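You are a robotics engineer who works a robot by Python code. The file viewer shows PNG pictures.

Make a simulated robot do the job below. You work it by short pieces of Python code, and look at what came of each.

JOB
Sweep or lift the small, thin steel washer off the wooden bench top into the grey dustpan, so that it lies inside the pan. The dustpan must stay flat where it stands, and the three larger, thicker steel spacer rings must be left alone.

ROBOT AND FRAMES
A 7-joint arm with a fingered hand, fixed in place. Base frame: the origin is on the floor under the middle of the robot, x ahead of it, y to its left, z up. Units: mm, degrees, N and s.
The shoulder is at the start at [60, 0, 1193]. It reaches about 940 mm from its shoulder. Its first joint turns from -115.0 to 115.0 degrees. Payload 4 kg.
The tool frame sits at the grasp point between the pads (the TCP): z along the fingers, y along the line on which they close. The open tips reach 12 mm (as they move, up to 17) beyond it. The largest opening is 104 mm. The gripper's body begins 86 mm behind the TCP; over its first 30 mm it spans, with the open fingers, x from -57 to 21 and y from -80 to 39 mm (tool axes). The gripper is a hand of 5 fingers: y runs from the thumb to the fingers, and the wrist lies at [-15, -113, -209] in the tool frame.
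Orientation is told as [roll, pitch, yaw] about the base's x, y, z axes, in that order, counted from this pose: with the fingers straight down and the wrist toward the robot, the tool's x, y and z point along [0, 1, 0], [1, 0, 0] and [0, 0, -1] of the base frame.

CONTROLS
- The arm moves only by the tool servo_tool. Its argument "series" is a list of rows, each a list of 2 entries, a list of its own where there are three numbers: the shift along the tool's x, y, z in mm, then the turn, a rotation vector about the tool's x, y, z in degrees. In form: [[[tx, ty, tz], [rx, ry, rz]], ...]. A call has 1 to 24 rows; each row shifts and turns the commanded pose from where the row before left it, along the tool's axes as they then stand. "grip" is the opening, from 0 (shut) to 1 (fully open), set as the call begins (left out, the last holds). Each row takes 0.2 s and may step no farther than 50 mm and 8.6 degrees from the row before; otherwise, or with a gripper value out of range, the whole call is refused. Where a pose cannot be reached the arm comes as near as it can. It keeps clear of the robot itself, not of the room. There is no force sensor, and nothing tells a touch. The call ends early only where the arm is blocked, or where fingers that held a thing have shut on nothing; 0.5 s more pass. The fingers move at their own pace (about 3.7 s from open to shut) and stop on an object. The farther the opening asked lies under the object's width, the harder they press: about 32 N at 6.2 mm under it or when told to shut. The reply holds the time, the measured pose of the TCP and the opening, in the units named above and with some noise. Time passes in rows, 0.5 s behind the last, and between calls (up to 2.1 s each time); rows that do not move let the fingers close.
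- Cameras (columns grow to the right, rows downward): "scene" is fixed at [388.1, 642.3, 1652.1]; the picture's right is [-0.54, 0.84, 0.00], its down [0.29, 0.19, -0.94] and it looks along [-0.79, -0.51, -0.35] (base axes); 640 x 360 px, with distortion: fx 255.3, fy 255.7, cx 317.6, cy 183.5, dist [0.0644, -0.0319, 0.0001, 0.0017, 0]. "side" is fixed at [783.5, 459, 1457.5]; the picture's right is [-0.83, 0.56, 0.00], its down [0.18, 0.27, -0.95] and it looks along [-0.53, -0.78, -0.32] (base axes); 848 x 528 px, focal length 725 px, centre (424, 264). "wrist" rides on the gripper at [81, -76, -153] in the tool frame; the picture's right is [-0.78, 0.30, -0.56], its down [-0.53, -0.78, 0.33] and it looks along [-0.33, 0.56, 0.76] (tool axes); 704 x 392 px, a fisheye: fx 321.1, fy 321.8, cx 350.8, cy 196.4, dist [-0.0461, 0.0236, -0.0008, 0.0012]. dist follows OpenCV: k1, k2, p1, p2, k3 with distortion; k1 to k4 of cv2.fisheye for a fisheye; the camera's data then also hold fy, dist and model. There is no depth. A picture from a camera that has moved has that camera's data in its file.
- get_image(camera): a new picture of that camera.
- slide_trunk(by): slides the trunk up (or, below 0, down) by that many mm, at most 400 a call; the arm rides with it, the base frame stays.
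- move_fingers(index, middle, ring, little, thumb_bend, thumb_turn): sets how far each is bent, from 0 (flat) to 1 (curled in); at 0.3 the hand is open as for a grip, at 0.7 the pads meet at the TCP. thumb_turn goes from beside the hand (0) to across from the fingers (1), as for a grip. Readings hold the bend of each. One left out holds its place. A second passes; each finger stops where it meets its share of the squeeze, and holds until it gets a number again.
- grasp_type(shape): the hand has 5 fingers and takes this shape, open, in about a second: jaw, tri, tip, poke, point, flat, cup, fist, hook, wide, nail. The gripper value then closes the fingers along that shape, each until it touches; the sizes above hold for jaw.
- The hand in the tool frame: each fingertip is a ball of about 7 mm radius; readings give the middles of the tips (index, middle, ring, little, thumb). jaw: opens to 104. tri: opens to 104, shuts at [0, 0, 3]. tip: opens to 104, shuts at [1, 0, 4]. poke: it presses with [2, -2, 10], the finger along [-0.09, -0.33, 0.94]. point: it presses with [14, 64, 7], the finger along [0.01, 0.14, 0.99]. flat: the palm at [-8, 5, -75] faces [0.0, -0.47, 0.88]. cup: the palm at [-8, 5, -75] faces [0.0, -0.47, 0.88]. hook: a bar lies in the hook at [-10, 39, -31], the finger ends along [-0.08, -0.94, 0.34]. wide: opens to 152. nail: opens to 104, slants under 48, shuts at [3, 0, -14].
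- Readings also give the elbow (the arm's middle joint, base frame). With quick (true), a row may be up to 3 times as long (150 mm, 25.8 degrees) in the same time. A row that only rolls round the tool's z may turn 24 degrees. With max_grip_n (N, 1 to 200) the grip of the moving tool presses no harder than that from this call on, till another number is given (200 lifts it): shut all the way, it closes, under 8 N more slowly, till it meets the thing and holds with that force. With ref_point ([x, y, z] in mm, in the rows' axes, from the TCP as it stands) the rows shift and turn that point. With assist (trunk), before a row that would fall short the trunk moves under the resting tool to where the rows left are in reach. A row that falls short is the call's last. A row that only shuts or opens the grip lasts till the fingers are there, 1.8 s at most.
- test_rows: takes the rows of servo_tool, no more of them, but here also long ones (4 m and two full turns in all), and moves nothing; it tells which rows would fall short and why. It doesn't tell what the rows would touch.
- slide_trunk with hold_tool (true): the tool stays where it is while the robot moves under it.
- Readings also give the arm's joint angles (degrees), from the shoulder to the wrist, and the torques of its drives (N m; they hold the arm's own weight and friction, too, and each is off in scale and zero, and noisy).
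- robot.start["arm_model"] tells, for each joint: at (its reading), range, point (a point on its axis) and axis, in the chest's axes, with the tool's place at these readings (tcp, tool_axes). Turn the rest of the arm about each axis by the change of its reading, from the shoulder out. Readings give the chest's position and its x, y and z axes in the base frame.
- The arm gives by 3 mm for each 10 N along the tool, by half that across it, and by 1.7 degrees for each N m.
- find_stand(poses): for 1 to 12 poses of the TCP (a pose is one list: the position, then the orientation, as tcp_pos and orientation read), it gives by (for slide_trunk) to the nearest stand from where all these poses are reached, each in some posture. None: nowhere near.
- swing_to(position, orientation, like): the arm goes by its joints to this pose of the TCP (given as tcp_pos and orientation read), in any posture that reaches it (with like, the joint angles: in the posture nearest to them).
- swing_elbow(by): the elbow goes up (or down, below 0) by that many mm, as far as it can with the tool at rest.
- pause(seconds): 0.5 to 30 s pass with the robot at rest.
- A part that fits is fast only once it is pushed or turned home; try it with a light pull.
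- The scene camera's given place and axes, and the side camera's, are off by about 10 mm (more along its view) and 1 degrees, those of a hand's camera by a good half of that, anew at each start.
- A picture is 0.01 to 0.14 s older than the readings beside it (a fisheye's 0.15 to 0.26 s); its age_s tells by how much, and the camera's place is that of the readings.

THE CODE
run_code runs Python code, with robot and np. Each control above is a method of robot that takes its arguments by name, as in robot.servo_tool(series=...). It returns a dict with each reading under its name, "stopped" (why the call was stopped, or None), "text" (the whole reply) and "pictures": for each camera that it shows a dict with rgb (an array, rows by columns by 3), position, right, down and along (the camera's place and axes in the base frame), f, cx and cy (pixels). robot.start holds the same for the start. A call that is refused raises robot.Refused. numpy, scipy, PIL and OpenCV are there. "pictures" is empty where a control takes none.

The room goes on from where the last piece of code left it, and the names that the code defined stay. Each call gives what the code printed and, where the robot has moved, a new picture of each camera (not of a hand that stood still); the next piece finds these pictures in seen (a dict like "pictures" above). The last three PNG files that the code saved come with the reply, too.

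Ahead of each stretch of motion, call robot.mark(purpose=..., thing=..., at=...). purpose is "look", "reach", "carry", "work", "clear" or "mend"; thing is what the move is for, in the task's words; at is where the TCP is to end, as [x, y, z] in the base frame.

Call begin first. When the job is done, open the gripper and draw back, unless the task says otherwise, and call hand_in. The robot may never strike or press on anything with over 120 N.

Request:
begin()

```text
The code runs in /workdir/runs/start0.
time_s: 0.0
tcp_pos: [228.1, -296.6, 1228.4]
orientation: [0.0, 0.0, 0.0]
grip_width: 103.7
shape: jaw
bend: [0.3, 0.3, 0.3, 0.3, 0.3, 0.97]
fingertips: [[6.4, 57.9, 2.1], [-10.7, 59.1, 3.8], [-27.7, 58.6, 0.8], [-42.5, 56.9, -19.8], [0.3, -58.9, 1.8]]
joint angles: [62.0, -2.9, -17.6, 110.3, 38.1, 69.7, -92.4]
joint torques: [-0.48, -6.89, 0.0, -6.56, 0.81, 0.05, -0.01]
elbow: [52.3, 16.2, 1541.2]
trunk travel left (down, up): [-773.0, 217.0]
chest position: [0.6, -0.6, 1192.6]
chest axes: [[1.0, -0.0002, -0.0002], [0.0002, 1.0, 0.0], [0.0002, 0.0, 1.0]]
at 0 s; pictures: scene, wrist, side
```

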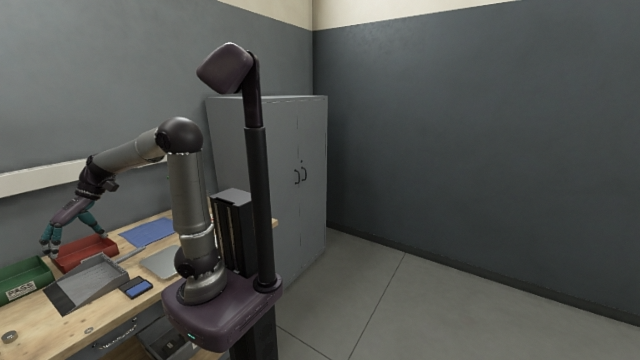

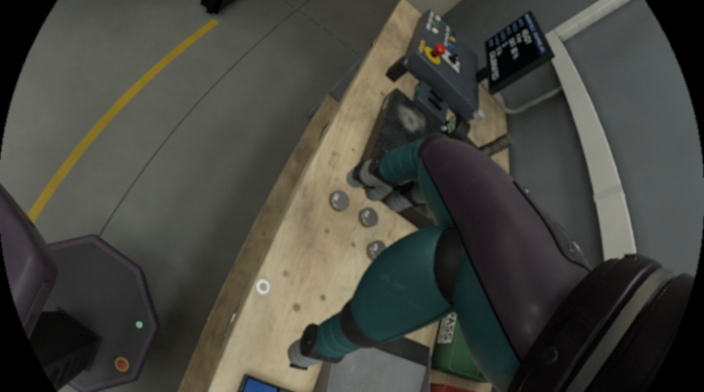

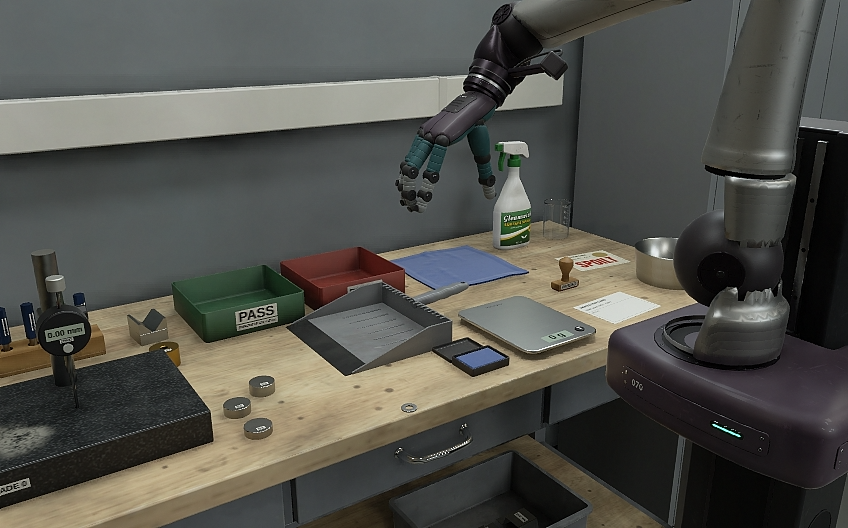

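```python
import cv2
from PIL import Image
S=robot.start
print({k:v for k,v in S.items() if k not in('pictures','text')})
for n,p in S['pictures'].items():
    print(n,{k:v for k,v in p.items() if k!='rgb'})
def crop(p,box,s,name):
    im=Image.fromarray(p['rgb'].astype(np.uint8)).crop(box)
    im=im.resize((im.width*s,im.height*s),Image.BICUBIC); im.save(name)
crop(S['pictures']['side'],(200,250,560,470),4,'a.png')
crop(S['pictures']['wrist'],(180,160,480,392),4,'b.png')
crop(S['pictures']['scene'],(0,220,200,360),6,'c.png')
```

```text
{'stopped': None, 'time_s': 0.0, 'tcp_pos': [228.1, -296.6, 1228.4], 'orientation': [0.0, 0.0, 0.0], 'grip_width': 103.7, 'shape': 'jaw', 'bend': [0.3, 0.3, 0.3, 0.3, 0.3, 0.97], 'fingertips': [[6.4, 57.9, 2.1], [-10.7, 59.1, 3.8], [-27.7, 58.6, 0.8], [-42.5, 56.9, -19.8], [0.3, -58.9, 1.8]], 'joint angles': [62.0, -2.9, -17.6, 110.3, 38.1, 69.7, -92.4], 'joint torques': [-0.48, -6.89, 0.0, -6.56, 0.81, 0.05, -0.01], 'elbow': [52.3, 16.2, 1541.2], 'trunk travel left (down, up)': [-773.0, 217.0], 'chest position': [0.6, -0.6, 1192.6], 'chest axes': [[1.0, -0.0002, -0.0002], [0.0002, 1.0, 0.0], [0.0002, 0.0, 1.0]], 'arm_model': {'at': [61.96, -2.91, -17.64, 110.25, 38.14, 69.72, -92.37], 'range': [[-112.0, 112.0], [-18.0, 155.0], [-147.0, 147.0], [2.0, 152.0], [-164.0, 164.0], [-115.0, 115.0], [-172.0, 172.0]], 'point': [[59.8, 0.0, -99.9], [59.8, 0.0, 0.1], [57.3, 4.7, 105.0], [51.4, 15.7, 349.7], [71.2, -89.2, 316.0], [113.4, -312.3, 244.6], [155.5, -312.3, 188.7]], 'axis': [[0.0002, 0.0, -1.0], [0.8826, 0.4701, 0.0001], [-0.0241, 0.0449, 0.9987], [0.9834, 0.1809, 0.0156], [0.1771, -0.9373, -0.3002], [0.798, -0.0418, 0.6013], [0.6018, -0.0003, -0.7987]], 'slides': [False, False, False, False, False, False, False], 'tcp': [226.9, -297.4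, 35.4], 'tool_axes': [[0.0005, 1.0, -0.0001], [1.0, -0.0005, 0.0], [0.0, -0.0001, -1.0]]}}
scene {'position': array([ 388.1,  642.3, 1652.1]), 'right': array([-0.5403,  0.8415,  0.    ]), 'down': array([ 0.2921,  0.1876, -0.9378]), 'along': array([-0.7891, -0.5067, -0.3471]), 'f': 255.3, 'cx': 317.6, 'cy': 183.5, 'fy': 255.7, 'dist': array([ 0.0644, -0.0319,  0.0001,  0.0017,  0.    ]), 'model': 'radial', 'age_s': 0.05}
wrist {'position': array([ 150.6, -216.8, 1379.9]), 'right': array([ 0.2967, -0.7757,  0.557 ]), 'down': array([-0.7757, -0.536 , -0.3334]), 'along': array([ 0.5571, -0.3331, -0.7607]), 'f': 321.1, 'cx': 350.8, 'cy': 196.4, 'fy': 321.8, 'dist': array([-0.0461,  0.0236, -0.0008,  0.0012]), 'model': 'fisheye', 'age_s': 0.17}
side {'position': array([ 783.5,  459. , 1457.5]), 'right': array([-0.8263,  0.5633,  0.    ]), 'down': array([ 0.1829,  0.2683, -0.9458]), 'along': array([-0.5328, -0.7815, -0.3247]), 'f': 725.3, 'cx': 424.0, 'cy': 264.0, 'age_s': 0.027}
at 0 s; pictures: a.png, b.png, c.png
```

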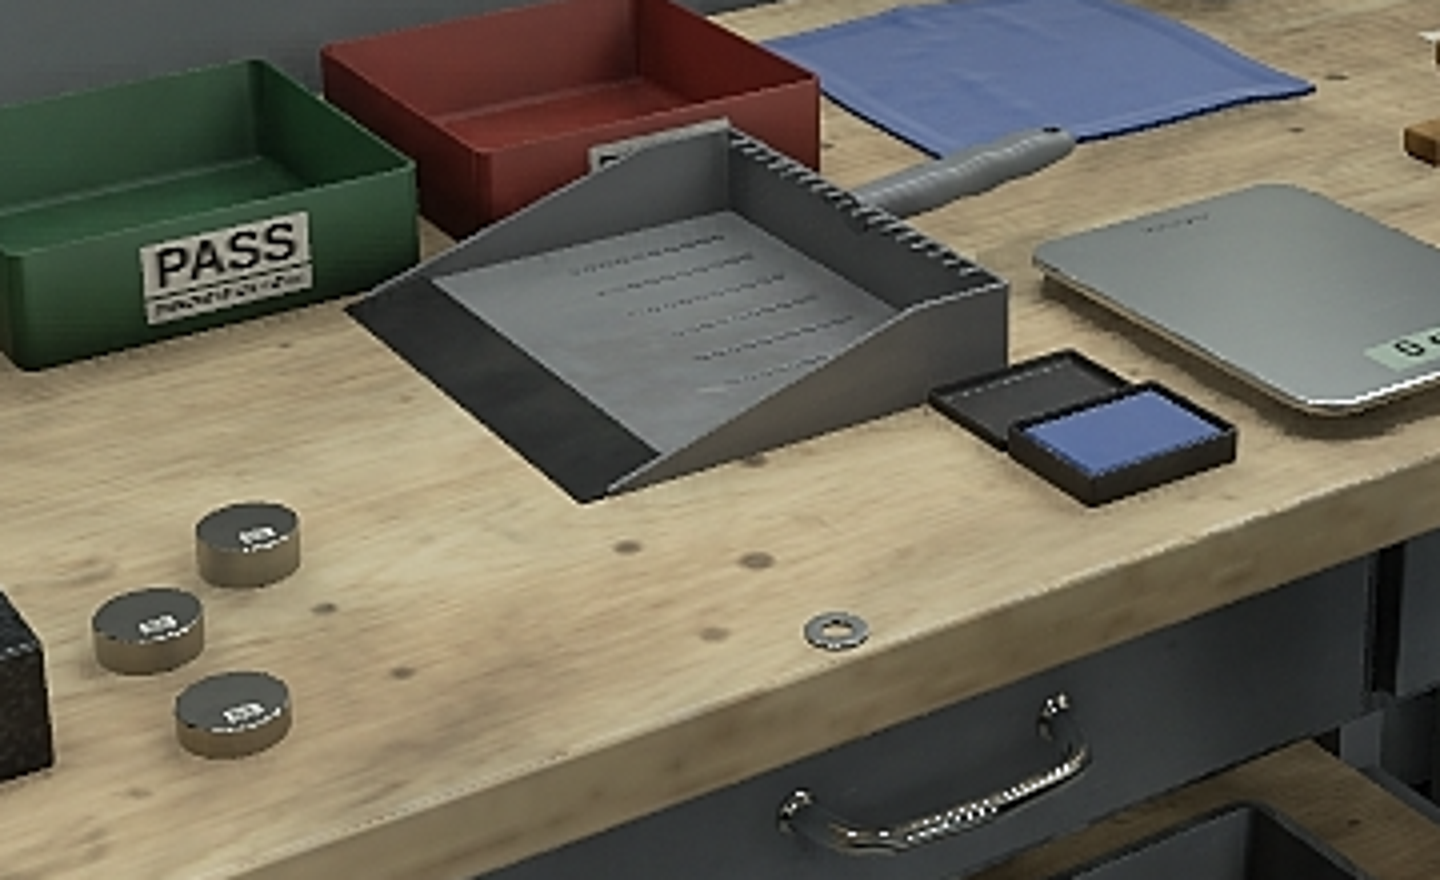

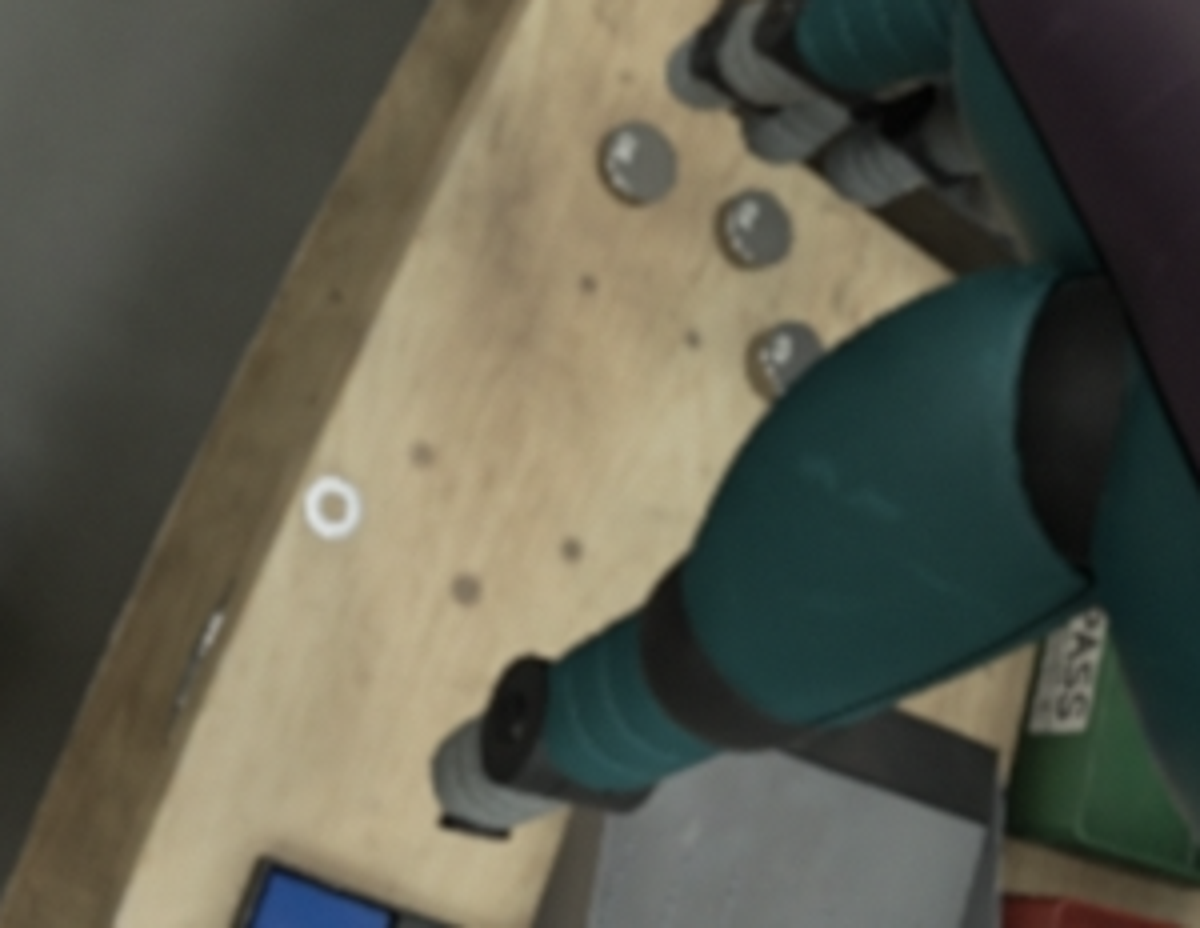

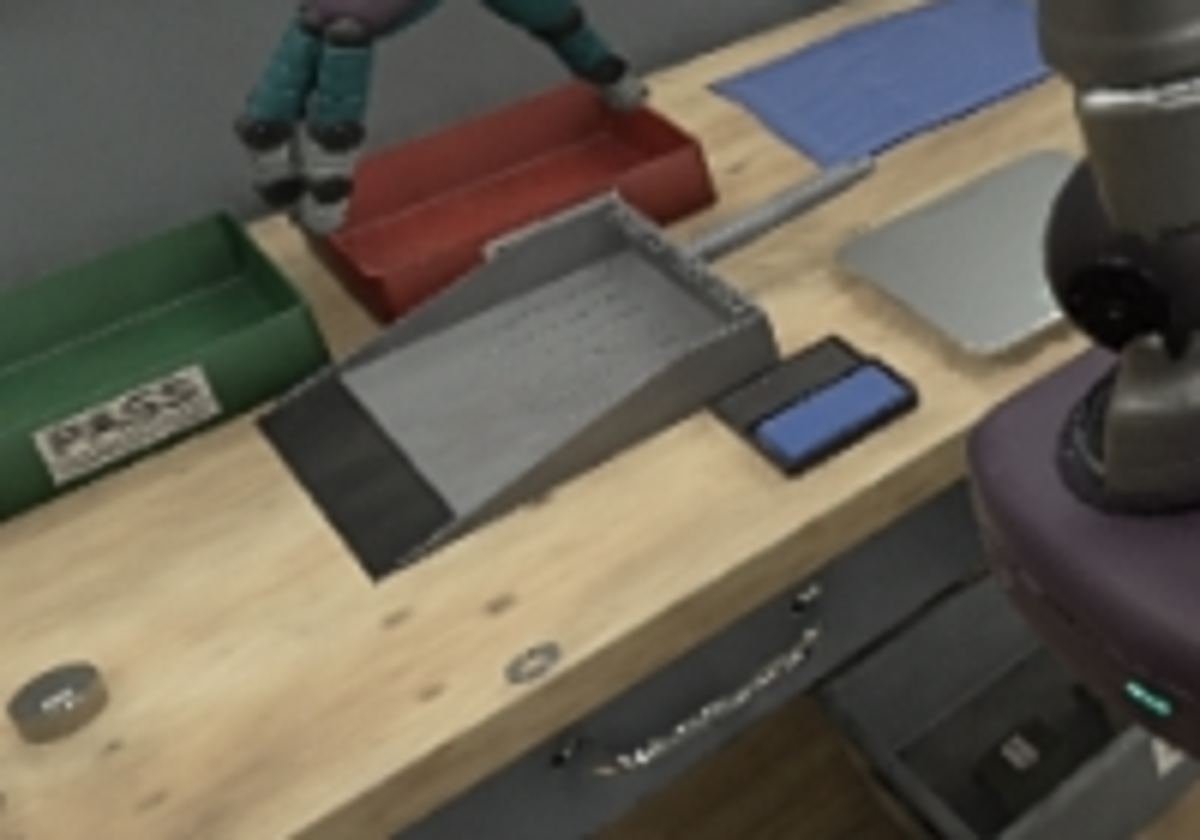

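```python
from scipy.spatial.transform import Rotation as Rot
from scipy.optimize import least_squares
np.set_printoptions(precision=2,suppress=True)
def Kof(p): return np.array([[p['f'],0,p['cx']],[0,p.get('fy',p['f']),p['cy']],[0,0,1.]])
def Rof(p): return np.array([p['right'],p['down'],p['along']]).T
def norm_pt(p,uv):
    a=np.array(uv,float).reshape(1,1,2)
    m=p.get('model')
    if m=='fisheye': return cv2.fisheye.undistortPoints(a,Kof(p),np.array(p['dist'],float)).ravel()
    if m=='radial': return cv2.undistortPoints(a,Kof(p),np.array(p['dist'],float)).ravel()
    return np.array([(uv[0]-p['cx'])/p['f'],(uv[1]-p['cy'])/p['f']])
def ray(p,uv):
    n=norm_pt(p,uv); d=Rof(p)@np.array([n[0],n[1],1]); return np.array(p['position'],float),d/np.linalg.norm(d)
def proj(p,X):
    c=Rof(p).T@(np.array(X,float)-p['position'])
    m=p.get('model')
    if m=='fisheye': return cv2.fisheye.projectPoints(c.reshape(1,1,3),np.zeros(3),np.zeros(3),Kof(p),np.array(p['dist'],float))[0].ravel()
    if m=='radial': return cv2.projectPoints(c.reshape(1,1,3),np.zeros(3),np.zeros(3),Kof(p),np.array(p['dist'],float))[0].ravel()
    return np.array([p['cx']+p['f']*c[0]/c[2],p['cy']+p['f']*c[1]/c[2]])
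def tri(rs):
    A=np.zeros((3,3));b=np.zeros(3)
    for o,d in rs:
        M=np.eye(3)-np.outer(d,d);A+=M;b+=M@o
    X=np.linalg.solve(A,b)
    return X,[round(float(np.linalg.norm(np.cross(X-o,d))),1) for o,d in rs]
def onz(p,uv,z):
    o,d=ray(p,uv); return o+d*(z-o[2])/d[2]
P0=S['pictures']
sd=lambda x,y:(200+x/4-.5,250+y/4-.5)
wr=lambda x,y:(180+x/4-.5,160+y/4-.5)
sc=lambda x,y:(x/6-.5,220+y/6-.5)
pts={'washer':dict(side=sd(836,629),wrist=wr(333,507),scene=sc(532,662)),
'k1':dict(side=sd(714,634),wrist=wr(422,454),scene=sc(430,692)),
'k2':dict(side=sd(756,560),wrist=wr(466,589),scene=sc(499,603)),
'k3':dict(side=sd(627,547),wrist=wr(571,549),scene=sc(396,618)),
'k4':dict(side=sd(402,673),wrist=wr(588,285),scene=sc(151,799)),
'k5':dict(side=sd(324,608),wrist=wr(692,339),scene=sc(112,746)),
's1':dict(side=sd(233,698),wrist=wr(640,161)),
's2':dict(side=sd(148,613),wrist=wr(757,228)),
's3':dict(side=sd(247,526),scene=sc(56,690)),
'lipfar':dict(side=sd(346,311),wrist=wr(998,752),scene=sc(257,420)),
'lipnear':dict(side=sd(583,504),scene=sc(376,582)),
'lipfar_in':dict(side=sd(431,279),wrist=wr(984,828),scene=sc(340,374)),
'ink':dict(side=sd(1093,481),wrist=wr(265,858),scene=sc(790,464)),
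'backfar':dict(side=sd(727,121),scene=sc(612,193)),
'backnear':dict(side=sd(1007,285),scene=sc(765,315)),
}
for k,v in pts.items():
    print(k,*tri([ray(P0[c],uv) for c,uv in v.items()]), tri([ray(P0[c],uv) for c,uv in v.items() if c!='scene']) if 'wrist' in v else '')
```

```text
washer [ 260.54 -342.07  902.98] [4.0, 2.6, 5.7] (array([ 263.8 , -341.87,  903.99]), [1.5, 1.5])
k1 [ 298.46 -367.35  901.41] [4.1, 2.6, 5.9] (array([ 301.78, -367.2 ,  902.07]), [1.4, 1.4])
k2 [ 255.78 -406.58  901.67] [4.1, 2.9, 6.3] (array([ 259.36, -406.3 ,  902.3 ]), [1.4, 1.4])
k3 [ 292.21 -444.22  901.34] [4.4, 2.9, 6.5] (array([ 295.83, -444.06,  902.04]), [1.5, 1.5])
k4 [ 406.04 -407.47  901.4 ] [4.7, 2.4, 6.0] (array([ 409.58, -407.48,  901.4 ]), [1.9, 1.9])
k5 [ 410.49 -465.71  901.85] [5.2, 2.6, 6.6] (array([ 414.28, -465.85,  901.91]), [2.2, 2.2])
s1 [ 473.88 -404.48  913.69] [3.0, 3.0] (array([ 473.88, -404.48,  913.69]), [3.0, 3.0])
s2 [ 478.6  -473.46  915.9 ] [3.3, 3.3] (array([ 478.6 , -473.46,  915.9 ]), [3.3, 3.3])
s3 [ 414.45 -542.01  901.87] [2.7, 2.7] 
lipfar [ 288.1  -723.38  900.1 ] [3.7, 3.3, 6.6] (array([ 291.68, -723.1 ,  900.55]), [0.7, 0.7])
lipnear [ 281.7  -508.31  887.68] [2.1, 2.1] 
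lipfar_in [ 244.07 -721.99  906.21] [4.0, 3.4, 6.8] (array([ 247.84, -721.36,  906.52]), [1.2, 1.2])
ink [ 120.72 -366.96  913.23] [3.4, 3.7, 6.3] (array([ 124.94, -366.05,  915.36]), [0.6, 0.6])
backfar [  65.08 -750.3   940.02] [1.3, 1.3] 
backnear [  67.31 -502.67  936.14] [2.5, 2.5]
at 0 s; pictures: none, as the robot has not moved
```

```python
z=901.5
s=P0['side'];w=P0['wrist']
print('washer L/R',onz(s,sd(804,630),z+2),onz(s,sd(868,629),z+2),np.linalg.norm(onz(s,sd(804,630),z+2)-onz(s,sd(868,629),z+2)))
print('edge side',[onz(s,sd(*q),z) for q in[(300,848),(900,640),(1400,465)]])
print('edge wrist',[onz(w,wr(*q),z) for q in[(400,262),(290,500),(160,810)]])
for k,q in dict(lipnear=(583,504),lipfar=(346,311),innear=(660,454),infar=(431,279),backfarfloor=(729,210)).items(): print(k,onz(s,sd(*q),z+(0 if 'lip' in k else 4)))
crop(s,(390,392,430,422),24,'a.png')
R0=np.array([[0,1,0],[1,0,0],[0,0,-1.]]).T
def Rtool(o): return Rot.from_euler('xyz',o,degrees=True).as_matrix()@R0
print(robot.find_stand(poses=[[[262,-345,895],[0,0,0]],[[175,-620,900],[0,0,0]]]) if False else '')
d=R0.T@(np.array([262,-345,895])-S['tcp_pos'])
print(robot.test_rows(series=[[list(d),[0,0,0]],[[0,0,-90],[0,0,0]],[list(R0.T@np.array([-85,-275,0])),[0,0,0]],[[0,0,85],[0,0,0]]])['text'])
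```

```text
washer L/R [ 274.16 -350.42  903.5 ] [ 254.   -337.57  903.5 ] 23.913009733652864
edge side [array([ 484.91, -328.39,  901.5 ]), array([ 246.69, -327.05,  901.5 ]), array([  -6.79, -326.76,  901.5 ])]
edge wrist [array([ 369.24, -324.08,  901.5 ]), array([ 257.33, -324.64,  901.5 ]), array([ 124.53, -326.16,  901.5 ])]
lipnear [ 292.7  -488.86  901.5 ]
lipfar [ 292.42 -722.53  901.5 ]
innear [ 248.22 -503.28  905.5 ]
infar [ 246.65 -726.03  905.5 ]
backfarfloor [  82.78 -721.33  905.5 ]

every row is in reach
fingertips at the last pose, as now bent (base frame): [[234.0, -615.0, 897.0], [235.0, -632.0, 896.0], [235.0, -649.0, 900.0], [233.0, -664.0, 919.0], [117.0, -621.0, 898.0]]
at 0 s; pictures: scene, wrist, side, a.png
```

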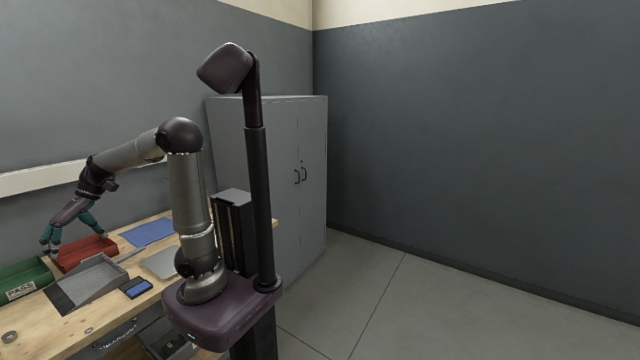

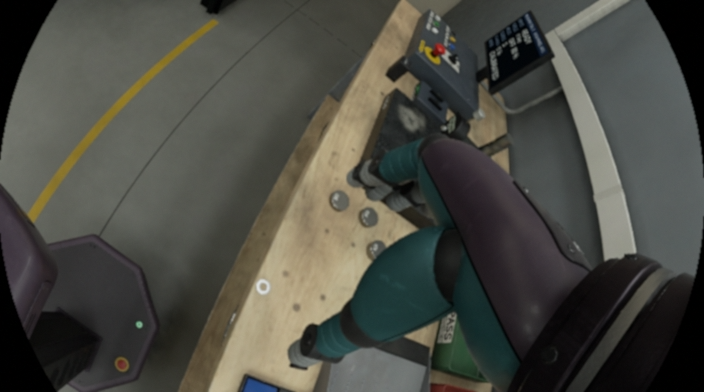

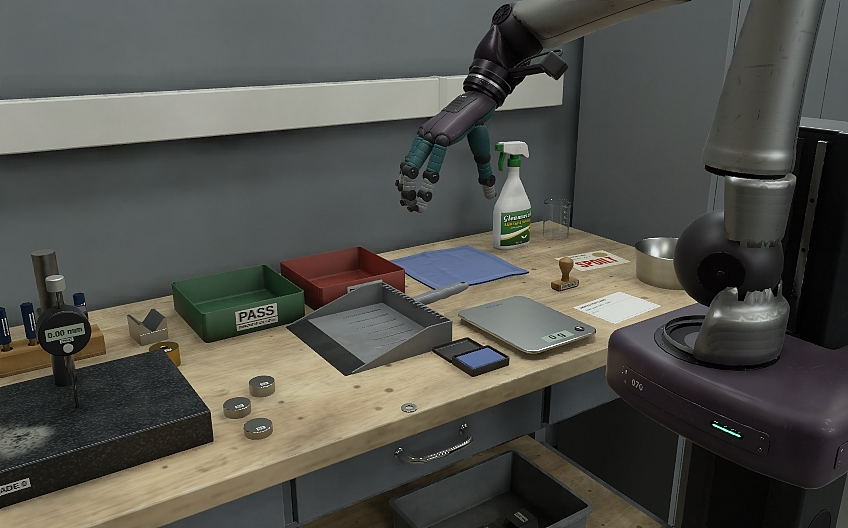

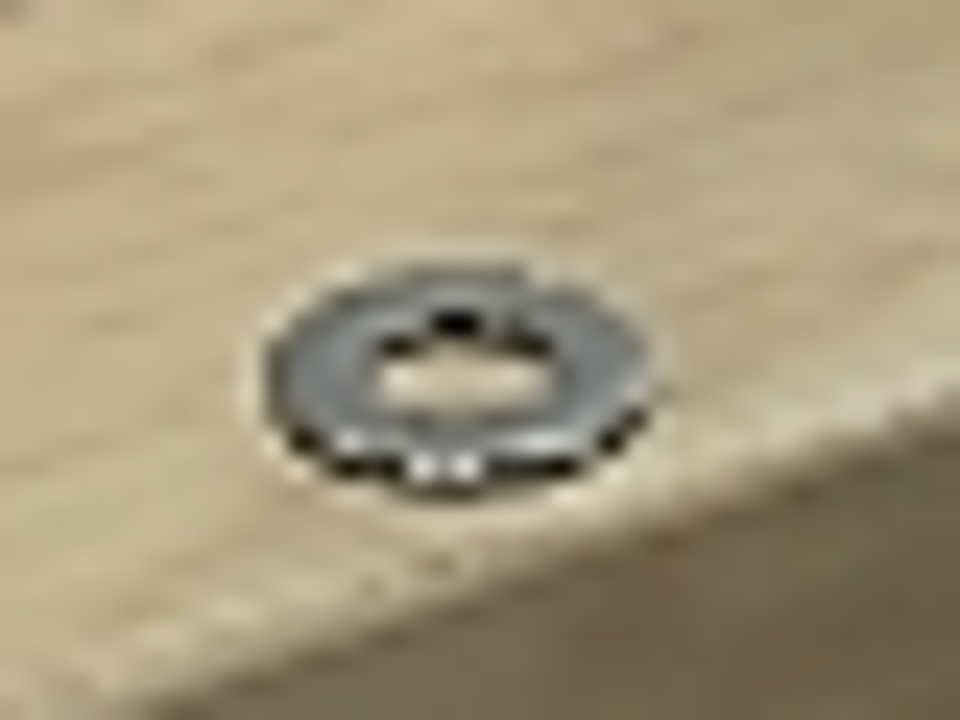

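```python
cmd=np.array(S['tcp_pos'],float)
def rows_to(tgt,n):
    t=np.linspace(0,1,n+1); s=t*t*(3-2*t)
    d=R0.T@(np.array(tgt,float)-cmd)
    return [[[float(v) for v in d*k],[0,0,0]] for k in np.diff(s)]
def go(tgt,n,**kw):
    global cmd
    r=robot.servo_tool(series=rows_to(tgt,n),**kw); cmd=np.array(tgt,float); print(r['text']); return r
robot.mark(purpose='reach',thing='small thin steel washer',at=[262,-346,895])
r=robot.grasp_type(shape='nail'); print(r['text'])
r1=go([262,-346,975],10,grip=0.34)
```

```text
time_s: 0.9
tcp_pos: [228.1, -296.5, 1228.5]
orientation: [0.0, 0.0, 0.0]
grip_width: 103.4
shape: nail
bend: [0.31, 0.9, 0.92, 0.92, 0.3, 0.97]
fingertips: [[0.1, 57.6, 3.1], [-9.0, -3.1, -43.2], [-25.2, -8.2, -50.0], [-35.7, -9.3, -56.7], [0.3, -58.9, 1.8]]
joint angles: [62.0, -2.9, -17.6, 110.3, 38.1, 69.7, -92.4]
joint torques: [-0.44, -6.94, -0.03, -6.51, 0.8, 0.01, -0.05]
elbow: [52.3, 16.2, 1541.2]
trunk travel left (down, up): [-773.0, 217.0]
chest position: [0.6, -0.6, 1192.6]
chest axes: [[1.0, 0.0, -0.0001], [0.0, 1.0, 0.0], [0.0001, 0.0, 1.0]]
time_s: 4.3
tcp_pos: [259.7, -346.8, 976.0]
orientation: [0.0, 0.0, -0.1]
grip_width: 35.0
shape: nail
bend: [0.67, 0.93, 0.95, 0.96, 0.48, 1.0]
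fingertips: [[2.2, 24.6, -14.1], [-8.9, -3.8, -47.0], [-25.4, -6.9, -56.0], [-36.1, -8.6, -62.8], [0.5, -25.4, -15.4]]
joint angles: [67.0, 33.8, -11.3, 115.9, 69.3, 45.6, -133.3]
joint torques: [-0.99, -15.29, -0.55, -3.16, 0.35, 0.53, 0.0]
elbow: [132.8, -178.6, 1485.4]
joints allow a turn about the tool's z of: [310.0, -170.0]
trunk travel left (down, up): [-773.0, 217.0]
chest position: [-0.2, -1.0, 1192.2]
chest axes: [[1.0, 0.0, -0.0005], [0.0, 1.0, 0.0007], [0.0005, -0.0007, 1.0]]
at 4 s; pictures: scene, wrist, side
```

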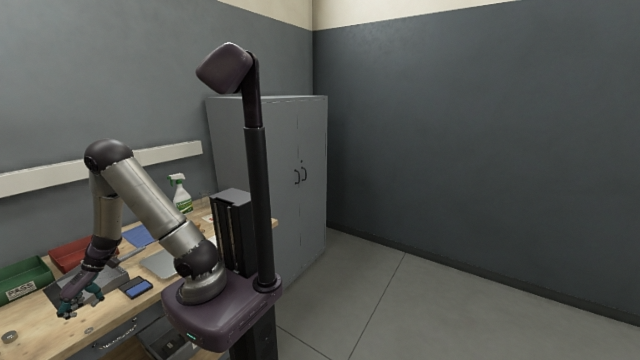

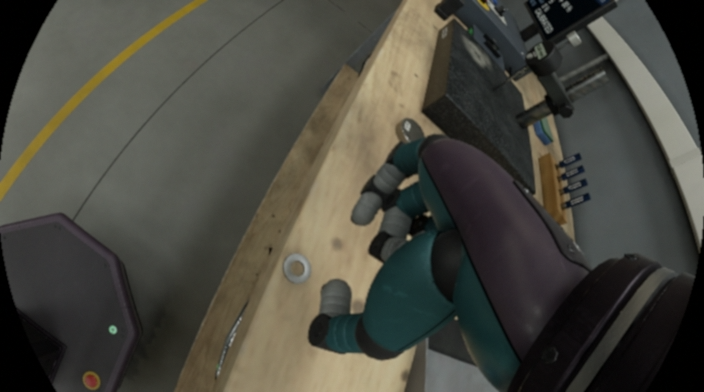

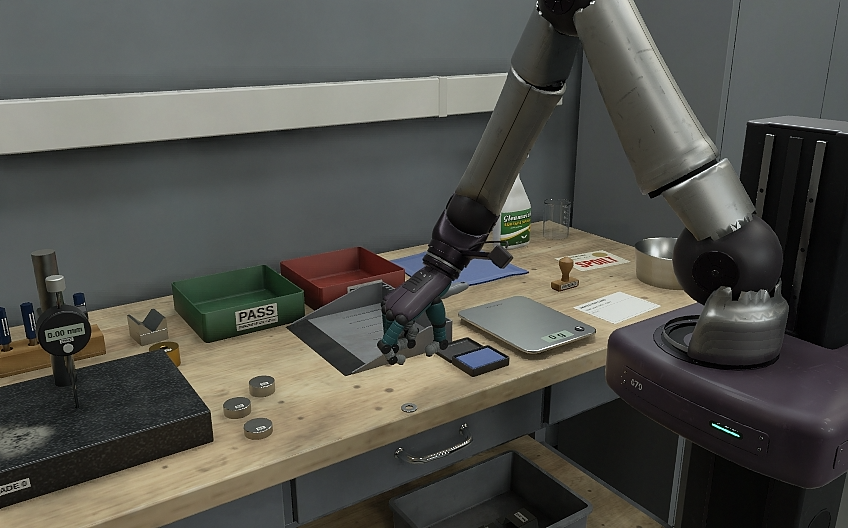

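```python
def avg(cam,n=6):
    ps=[]
    for i in range(n):
        r=robot.get_image(camera=cam); ps.append(r['pictures'][cam])
    p=dict(ps[-1]); p['rgb']=np.mean([q['rgb'] for q in ps],0)
    for k in('position','right','down','along'): p[k]=np.mean([q[k] for q in ps],0)
    if cam=='wrist': print([q['position'] for q in ps]); print(r['text'])
    return p
P1={c:avg(c) for c in('wrist','side','scene')}
crop(P1['wrist'],(250,170,430,370),6,'a.png')
crop(P1['side'],(360,310,470,425),10,'b.png')
T=np.array(r1['tcp_pos']);Rt=Rtool(r1['orientation'])
for i in(0,4):
    X=T+Rt@np.array(r1['fingertips'][i]); print(X,(proj(P1['wrist'],X)+.5-[250,170])*6,(proj(P1['side'],X)+.5-[360,310])*10)
```

```text
[array([ 184.2, -265.9, 1127.1]), array([ 184.2, -265.9, 1127.1]), array([ 184.2, -265.9, 1127.1]), array([ 184.2, -265.9, 1127.1]), array([ 184.2, -265.9, 1127.1]), array([ 184.2, -265.9, 1127.1])]
taken
[ 284.3  -344.64  990.1 ] [757.48 258.84] [366.15 482.3 ]
[ 234.3  -346.26  991.4 ] [628.73 737.13] [646.37 385.27]
at 4 s; pictures: a.png, b.png
```

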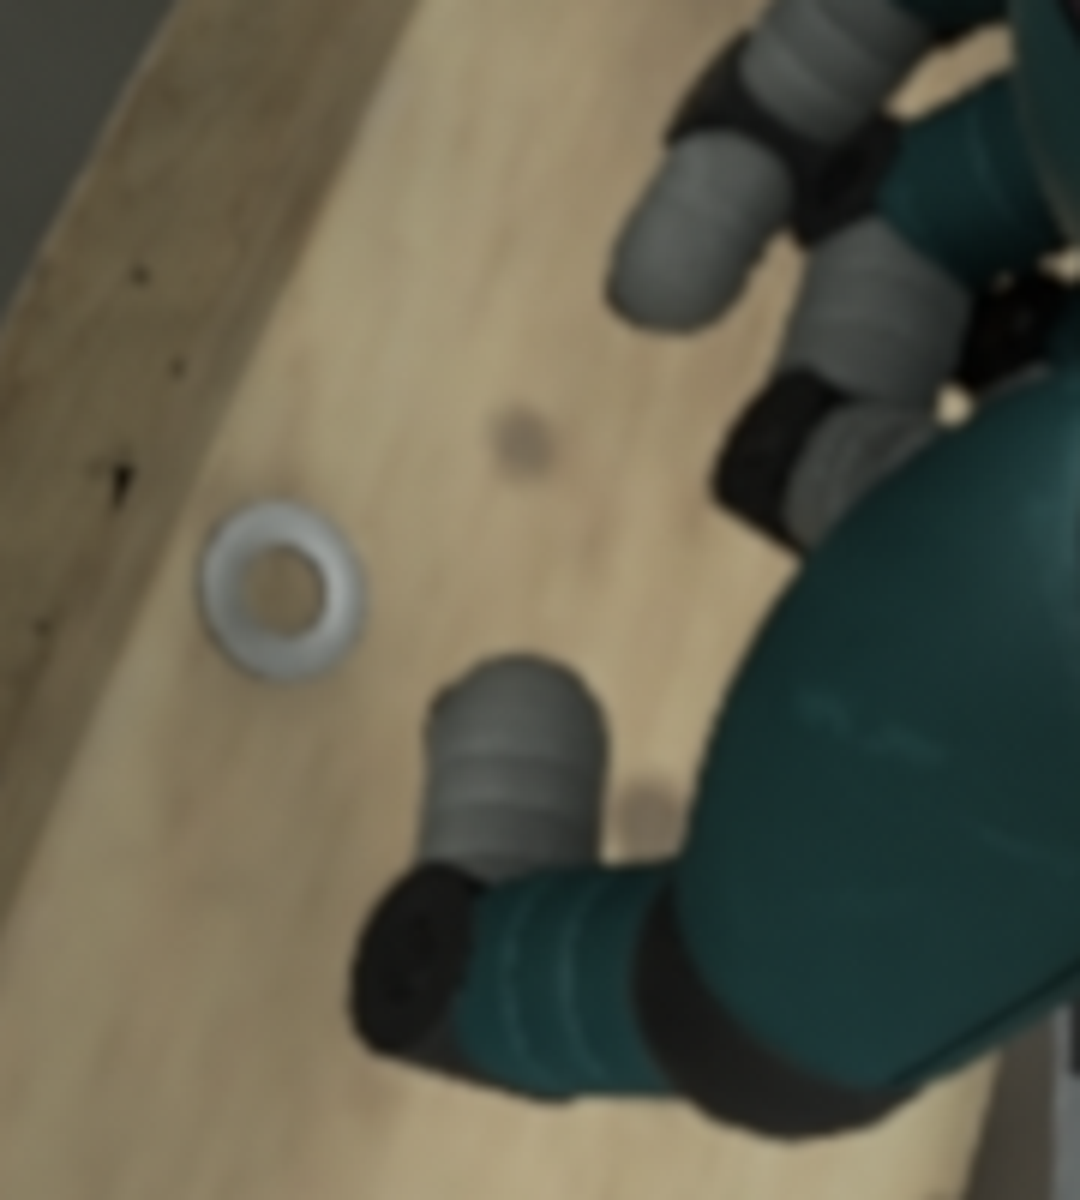

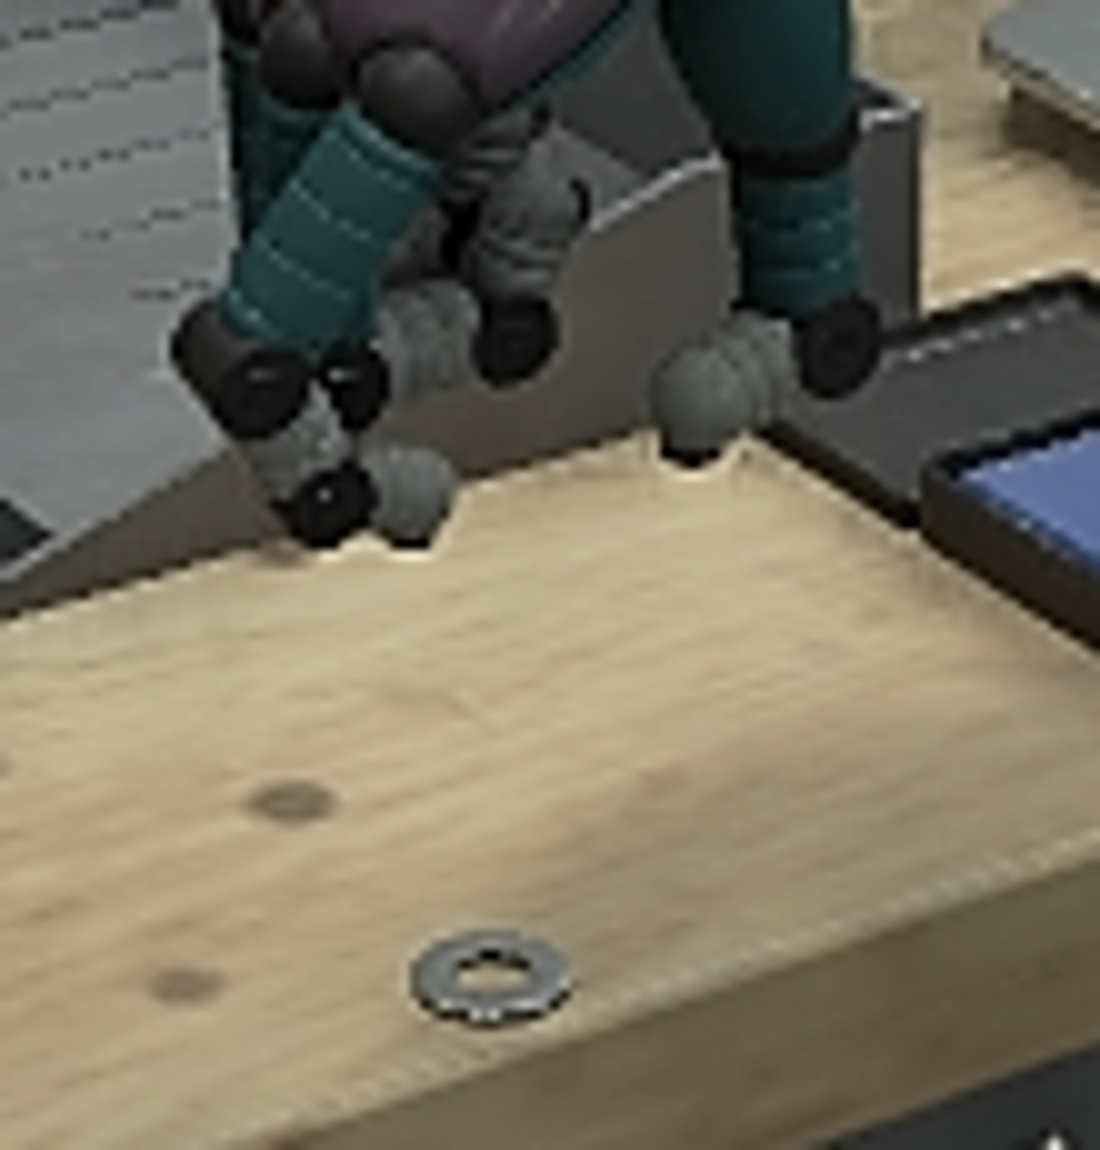

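```python
crop(P0['side'],(385,150,505,225),10,'a.png')
crop(P0['wrist'],(270,150,430,380),5,'b.png')
crop(P1['scene'],(40,270,130,345),12,'c.png')
T=np.array(S['tcp_pos'])
for i in range(5):
    X=T+R0@np.array(S['fingertips'][i]); print(i,X,(proj(P0['side'],X)+.5-[385,150])*10,(proj(P0['wrist'],X)+.5-[270,150])*5)
T=np.array(r1['tcp_pos'])
for i in(0,4):
    X=T+Rt@np.array(r1['fingertips'][i]); print((proj(P1['scene'],X)+.5-[40,270])*12)
print(r1['pictures'].keys(), seen['wrist']['position'], P1['wrist']['position']-T, P0['wrist']['position']-S['tcp_pos'])
if 'wrist' in r1['pictures']: print(r1['pictures']['wrist']['position'])
```

```text
0 [ 286.  -290.2 1226.3] [309.28 570.38] [491.86 127.32]
1 [ 287.2 -307.3 1224.6] [228.42 557.18] [579.05 193.99]
2 [ 286.7 -324.3 1227.6] [160.78 507.85] [678.3  254.26]
3 [ 285.  -339.1 1248.2] [109.67 331.64] [849.86 272.19]
4 [ 169.2 -296.3 1226.6] [995.21 438.97] [233.09 991.61]
[336.85 544.43]
[568.93 412.22]
dict_keys([]) [ 184.2 -265.9 1127.1] [-75.5  80.9 151.1] [-77.5  79.8 151.5]
at 4 s; pictures: a.png, b.png, c.png
```

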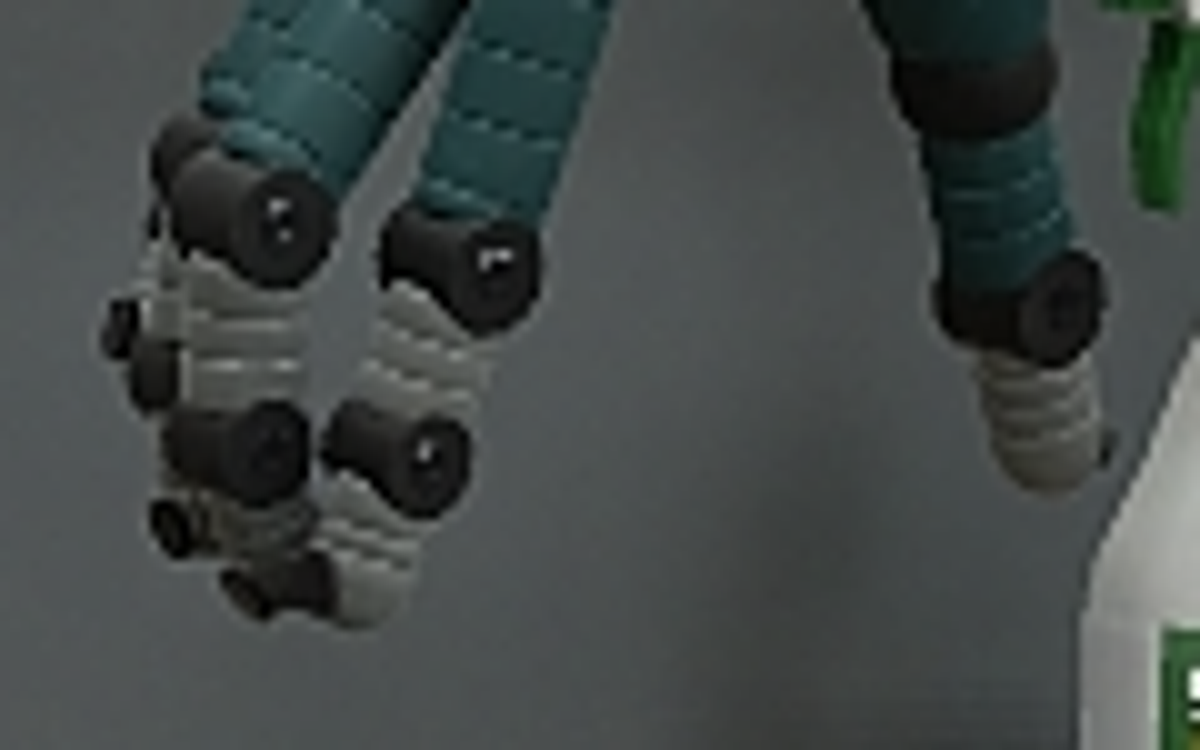

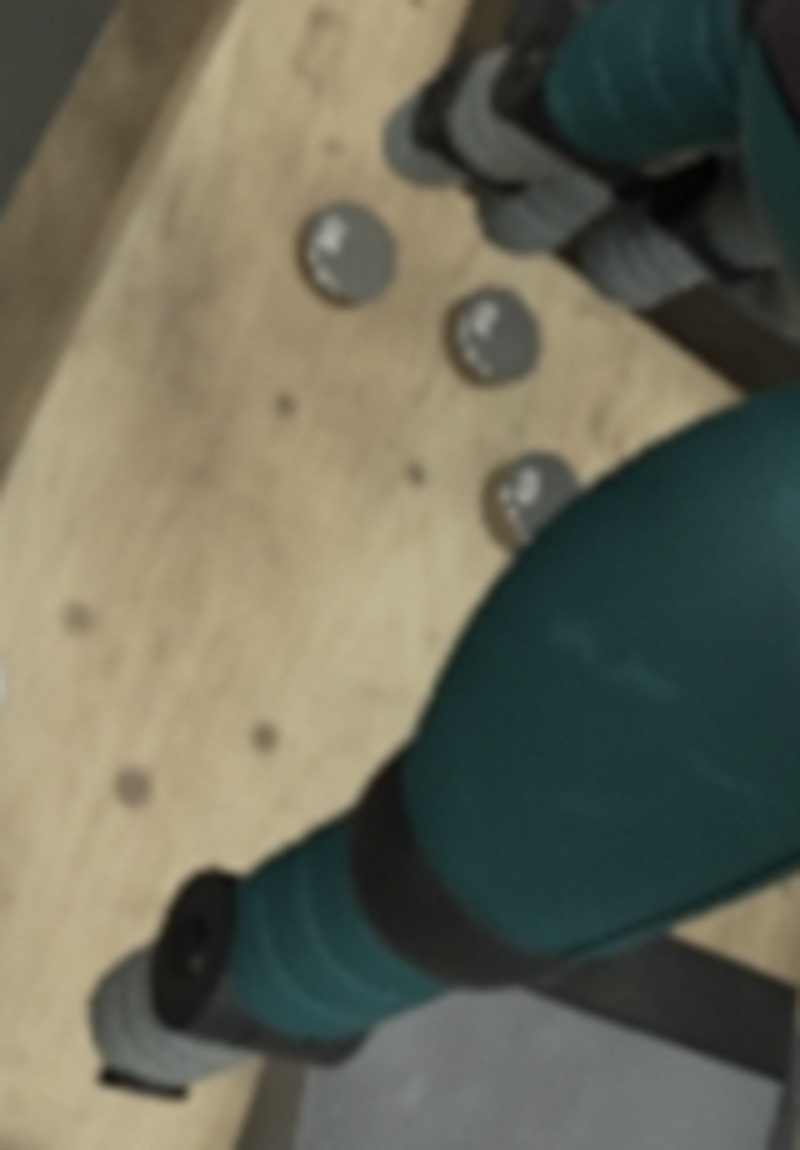

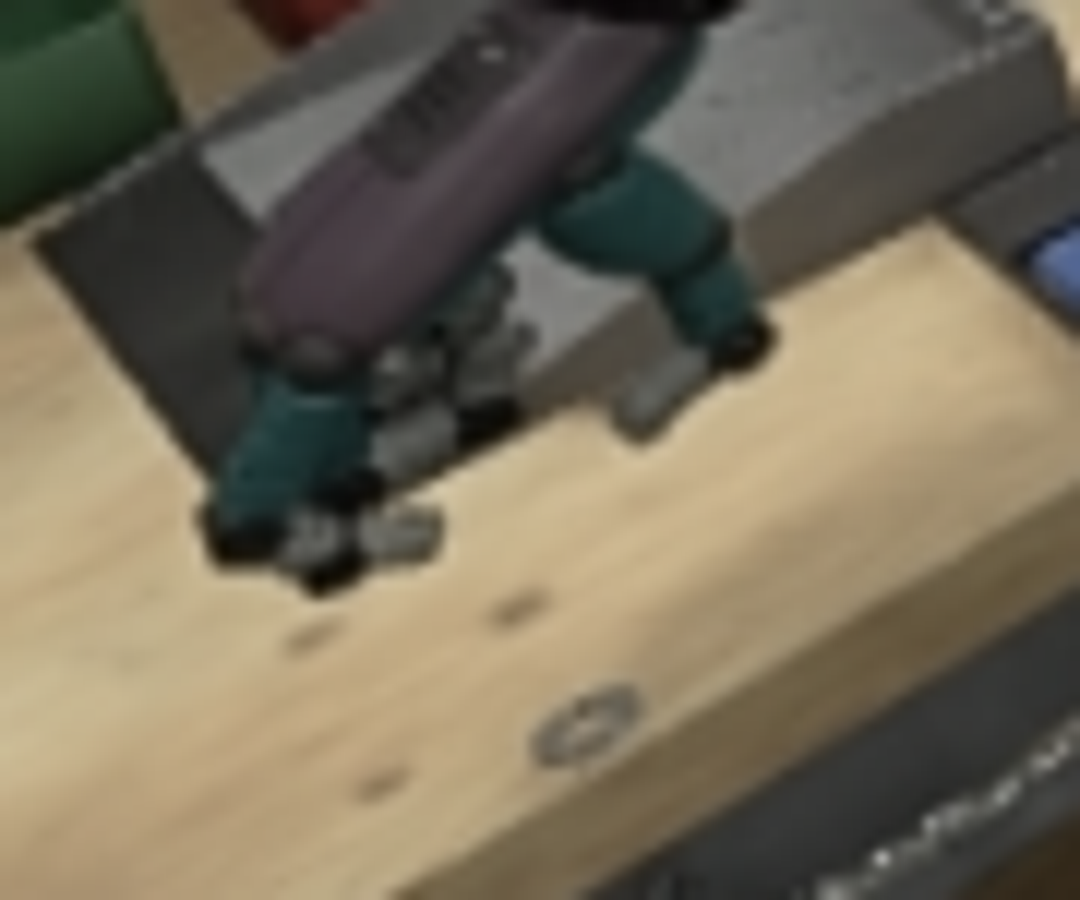

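```python
cam_in_tool_p=R0.T@(P0['wrist']['position']-S['tcp_pos']); cam_in_tool_R=R0.T@Rof(P0['wrist'])
def tool_from_cam(p):
    R=Rof(p)@np.linalg.inv(cam_in_tool_R); return p['position']-R@cam_in_tool_p,R
cf=lambda x0,y0,s:(lambda x,y:(x0+x/s-.5,y0+y/s-.5))
obs=[] # (cam, pic, name or X, uv, sigma)
for k,v in pts.items():
    if k in('s1','s2','s3'): continue
    for c,uv in v.items(): obs.append((c,P0[c],k,uv,0.4 if k[0] in 'kw' else 1.0))
w1=cf(250,170,6)
obs+=[('wrist',P1['wrist'],'washer',w1(281,590),.4),('wrist',P1['wrist'],'k1',w1(523,442),.5),('wrist',P1['wrist'],'k2',w1(655,820),.8)]
def tipX(p,ft): 
    T,R=tool_from_cam(p); return T+R@np.array(ft)
s0=cf(385,150,10);w0=cf(270,150,5);s1=cf(360,310,10);c1=cf(40,270,12)
i0,t0=tipX(P0['wrist'],S['fingertips'][0]),tipX(P0['wrist'],S['fingertips'][4])
m0=tipX(P0['wrist'],S['fingertips'][1])
i1,t1=tipX(P1['wrist'],r1['fingertips'][0]),tipX(P1['wrist'],r1['fingertips'][4])
obs+=[('side',P0['side'],i0,s0(358,580),.7),('side',P0['side'],t0,s0(1047,443),.7),
('wrist',P0['wrist'],i0,w0(432,138),1.2),('wrist',P0['wrist'],m0,w0(526,205),1.5),('wrist',P0['wrist'],t0,w0(162,1015),1.2),
('side',P1['side'],i1,s1(408,492),.7),('side',P1['side'],t1,s1(702,398),.7),
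('wrist',P1['wrist'],i1,w1(677,263),1.),('wrist',P1['wrist'],t1,w1(516,745),1.),
('scene',P1['scene'],i1,c1(415,532),.8),('scene',P1['scene'],t1,c1(642,412),.8)]
def corr(p,x):
    q=dict(p); R=Rof(p); q['position']=p['position']+R@x[:3]
    R=R@Rot.from_rotvec(np.radians(x[3:6])).as_matrix()
    q['right'],q['down'],q['along']=R.T; return q
def BA(obs,verbose=True):
    names=sorted({o[2] for o in obs if isinstance(o[2],str)})
    X0=[tri([ray(o[1],o[3]) for o in obs if isinstance(o[2],str) and o[2]==n])[0] for n in names]
    ci={'wrist':0,'side':6,'scene':12}
    def f(x):
        Xs=dict(zip(names,x[19:].reshape(-1,3))); res=[]
        for c,p,n,uv,sg in obs:
            X=Xs[n] if isinstance(n,str) else n
            res+=list((proj(corr(p,x[ci[c]:ci[c]+6]),X)-uv)/sg)
        res+=list(x[:18]/np.array([5,5,7,.7,.7,.7,10,10,15,1,1,1,10,10,15,1,1,1]))
        for n in names:
            if n[0]=='k': res.append((Xs[n][2]-x[18])/.1)
        res.append((Xs['washer'][2]-x[18]-1.6)/.5)
        return np.array(res)
    s=least_squares(f,np.r_[np.zeros(18),901,np.ravel(X0)])
    sg=np.sqrt(np.diag(np.linalg.inv(s.jac.T@s.jac)))
    print('cost',s.cost,'cams',s.x[:18].reshape(3,6),'z',s.x[18],sg[18])
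    Xs=dict(zip(names,s.x[19:].reshape(-1,3)))
    for n,e in zip(names,sg[19:].reshape(-1,3)): print(n,Xs[n],e)
    if verbose:
        for o,r_ in zip(obs,s.fun[:2*len(obs)].reshape(-1,2)):
            if np.abs(r_).max()>1.3: print(o[0],o[2],r_*o[4])
    return {c:s.x[i:i+6] for c,i in ci.items()},Xs,s.x[18]
C,Xs,zb=BA(obs)
print(tool_from_cam(P1['wrist']))
```

```text
cost 9.026234310765997 cams [[ 6.61 -2.5   2.93 -0.28  0.41 -0.23]
 [ 2.86  0.19 -0.9   0.05 -0.56  0.  ]
 [-2.99 -2.86 -4.19 -0.1  -0.52 -0.01]] z 900.1040016165391 1.0280890362191335
backfar [  86.01 -739.4   950.28] [ 6.7  13.38  6.44]
backnear [  85.8  -496.06  946.24] [5.54 8.9  5.21]
ink [ 128.58 -376.53  913.06] [1.47 2.03 2.52]
k1 [ 306.77 -377.31  900.1 ] [0.62 0.79 1.03]
k2 [ 264.18 -417.39  900.11] [0.67 0.97 1.03]
k3 [ 300.99 -455.2   900.1 ] [0.85 1.2  1.03]
k4 [ 415.42 -417.59  900.1 ] [0.93 1.34 1.03]
k5 [ 420.32 -477.17  900.1 ] [1.07 1.51 1.03]
lipfar [ 297.62 -740.95  897.38] [2.29 5.18 3.67]
lipfar_in [ 253.1  -739.79  903.26] [2.34 5.35 3.83]
lipnear [ 298.66 -496.99  900.3 ] [3.09 7.33 4.62]
washer [ 268.48 -351.43  901.8 ] [0.51 0.64 1.04]
wrist [ 235.64 -345.36  990.84] [1.92 0.37]
(array([ 261.  , -345.96,  975.39]), array([[ 0.,  1., -0.],
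       [ 1., -0.,  0.],
       [ 0., -0., -1.]]))
at 4 s; pictures: none, as the robot has not moved
```

```python
robot.mark(purpose='reach',thing='small thin steel washer',at=[268.8,-353.1,894])
r2=go([269,-353.1,899.5],8)
P2={c:avg(c) for c in('wrist','side')}
print(tool_from_cam(P2['wrist'])[0])
crop(P2['wrist'],(280,170,420,350),7,'a.png')
crop(P2['side'],(360,350,470,440),10,'b.png')
```

```text
time_s: 6.3
tcp_pos: [266.8, -354.5, 898.8]
orientation: [0.1, 0.1, 0.0]
grip_width: 35.0
shape: nail
bend: [0.67, 0.93, 0.95, 0.96, 0.48, 1.0]
fingertips: [[2.2, 24.6, -14.1], [-8.9, -3.8, -47.0], [-25.4, -6.9, -56.0], [-36.1, -8.6, -62.8], [0.5, -25.4, -15.4]]
joint angles: [70.1, 46.5, -6.6, 112.4, 79.2, 41.0, -145.6]
joint torques: [-0.06, -16.58, 0.11, -2.54, 0.38, 0.63, -0.08]
elbow: [145.3, -237.6, 1433.4]
joints allow a turn about the tool's z of: [330.0, -170.0]
trunk travel left (down, up): [-773.0, 217.0]
chest position: [-0.1, -1.2, 1192.2]
chest axes: [[1.0, 0.0, -0.0005], [0.0, 1.0, 0.001], [0.0005, -0.001, 1.0]]
[array([ 190.3, -272.1, 1050.6]), array([ 190.3, -272.1, 1050.6]), array([ 190.3, -272.1, 1050.6]), array([ 190.3, -272.1, 1050.6]), array([ 190.3, -272.1, 1050.6]), array([ 190.3, -272.1, 1050.6])]
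taken
[ 267.19 -351.92  898.77]
at 6 s; pictures: scene, wrist, side, a.png, b.png
```

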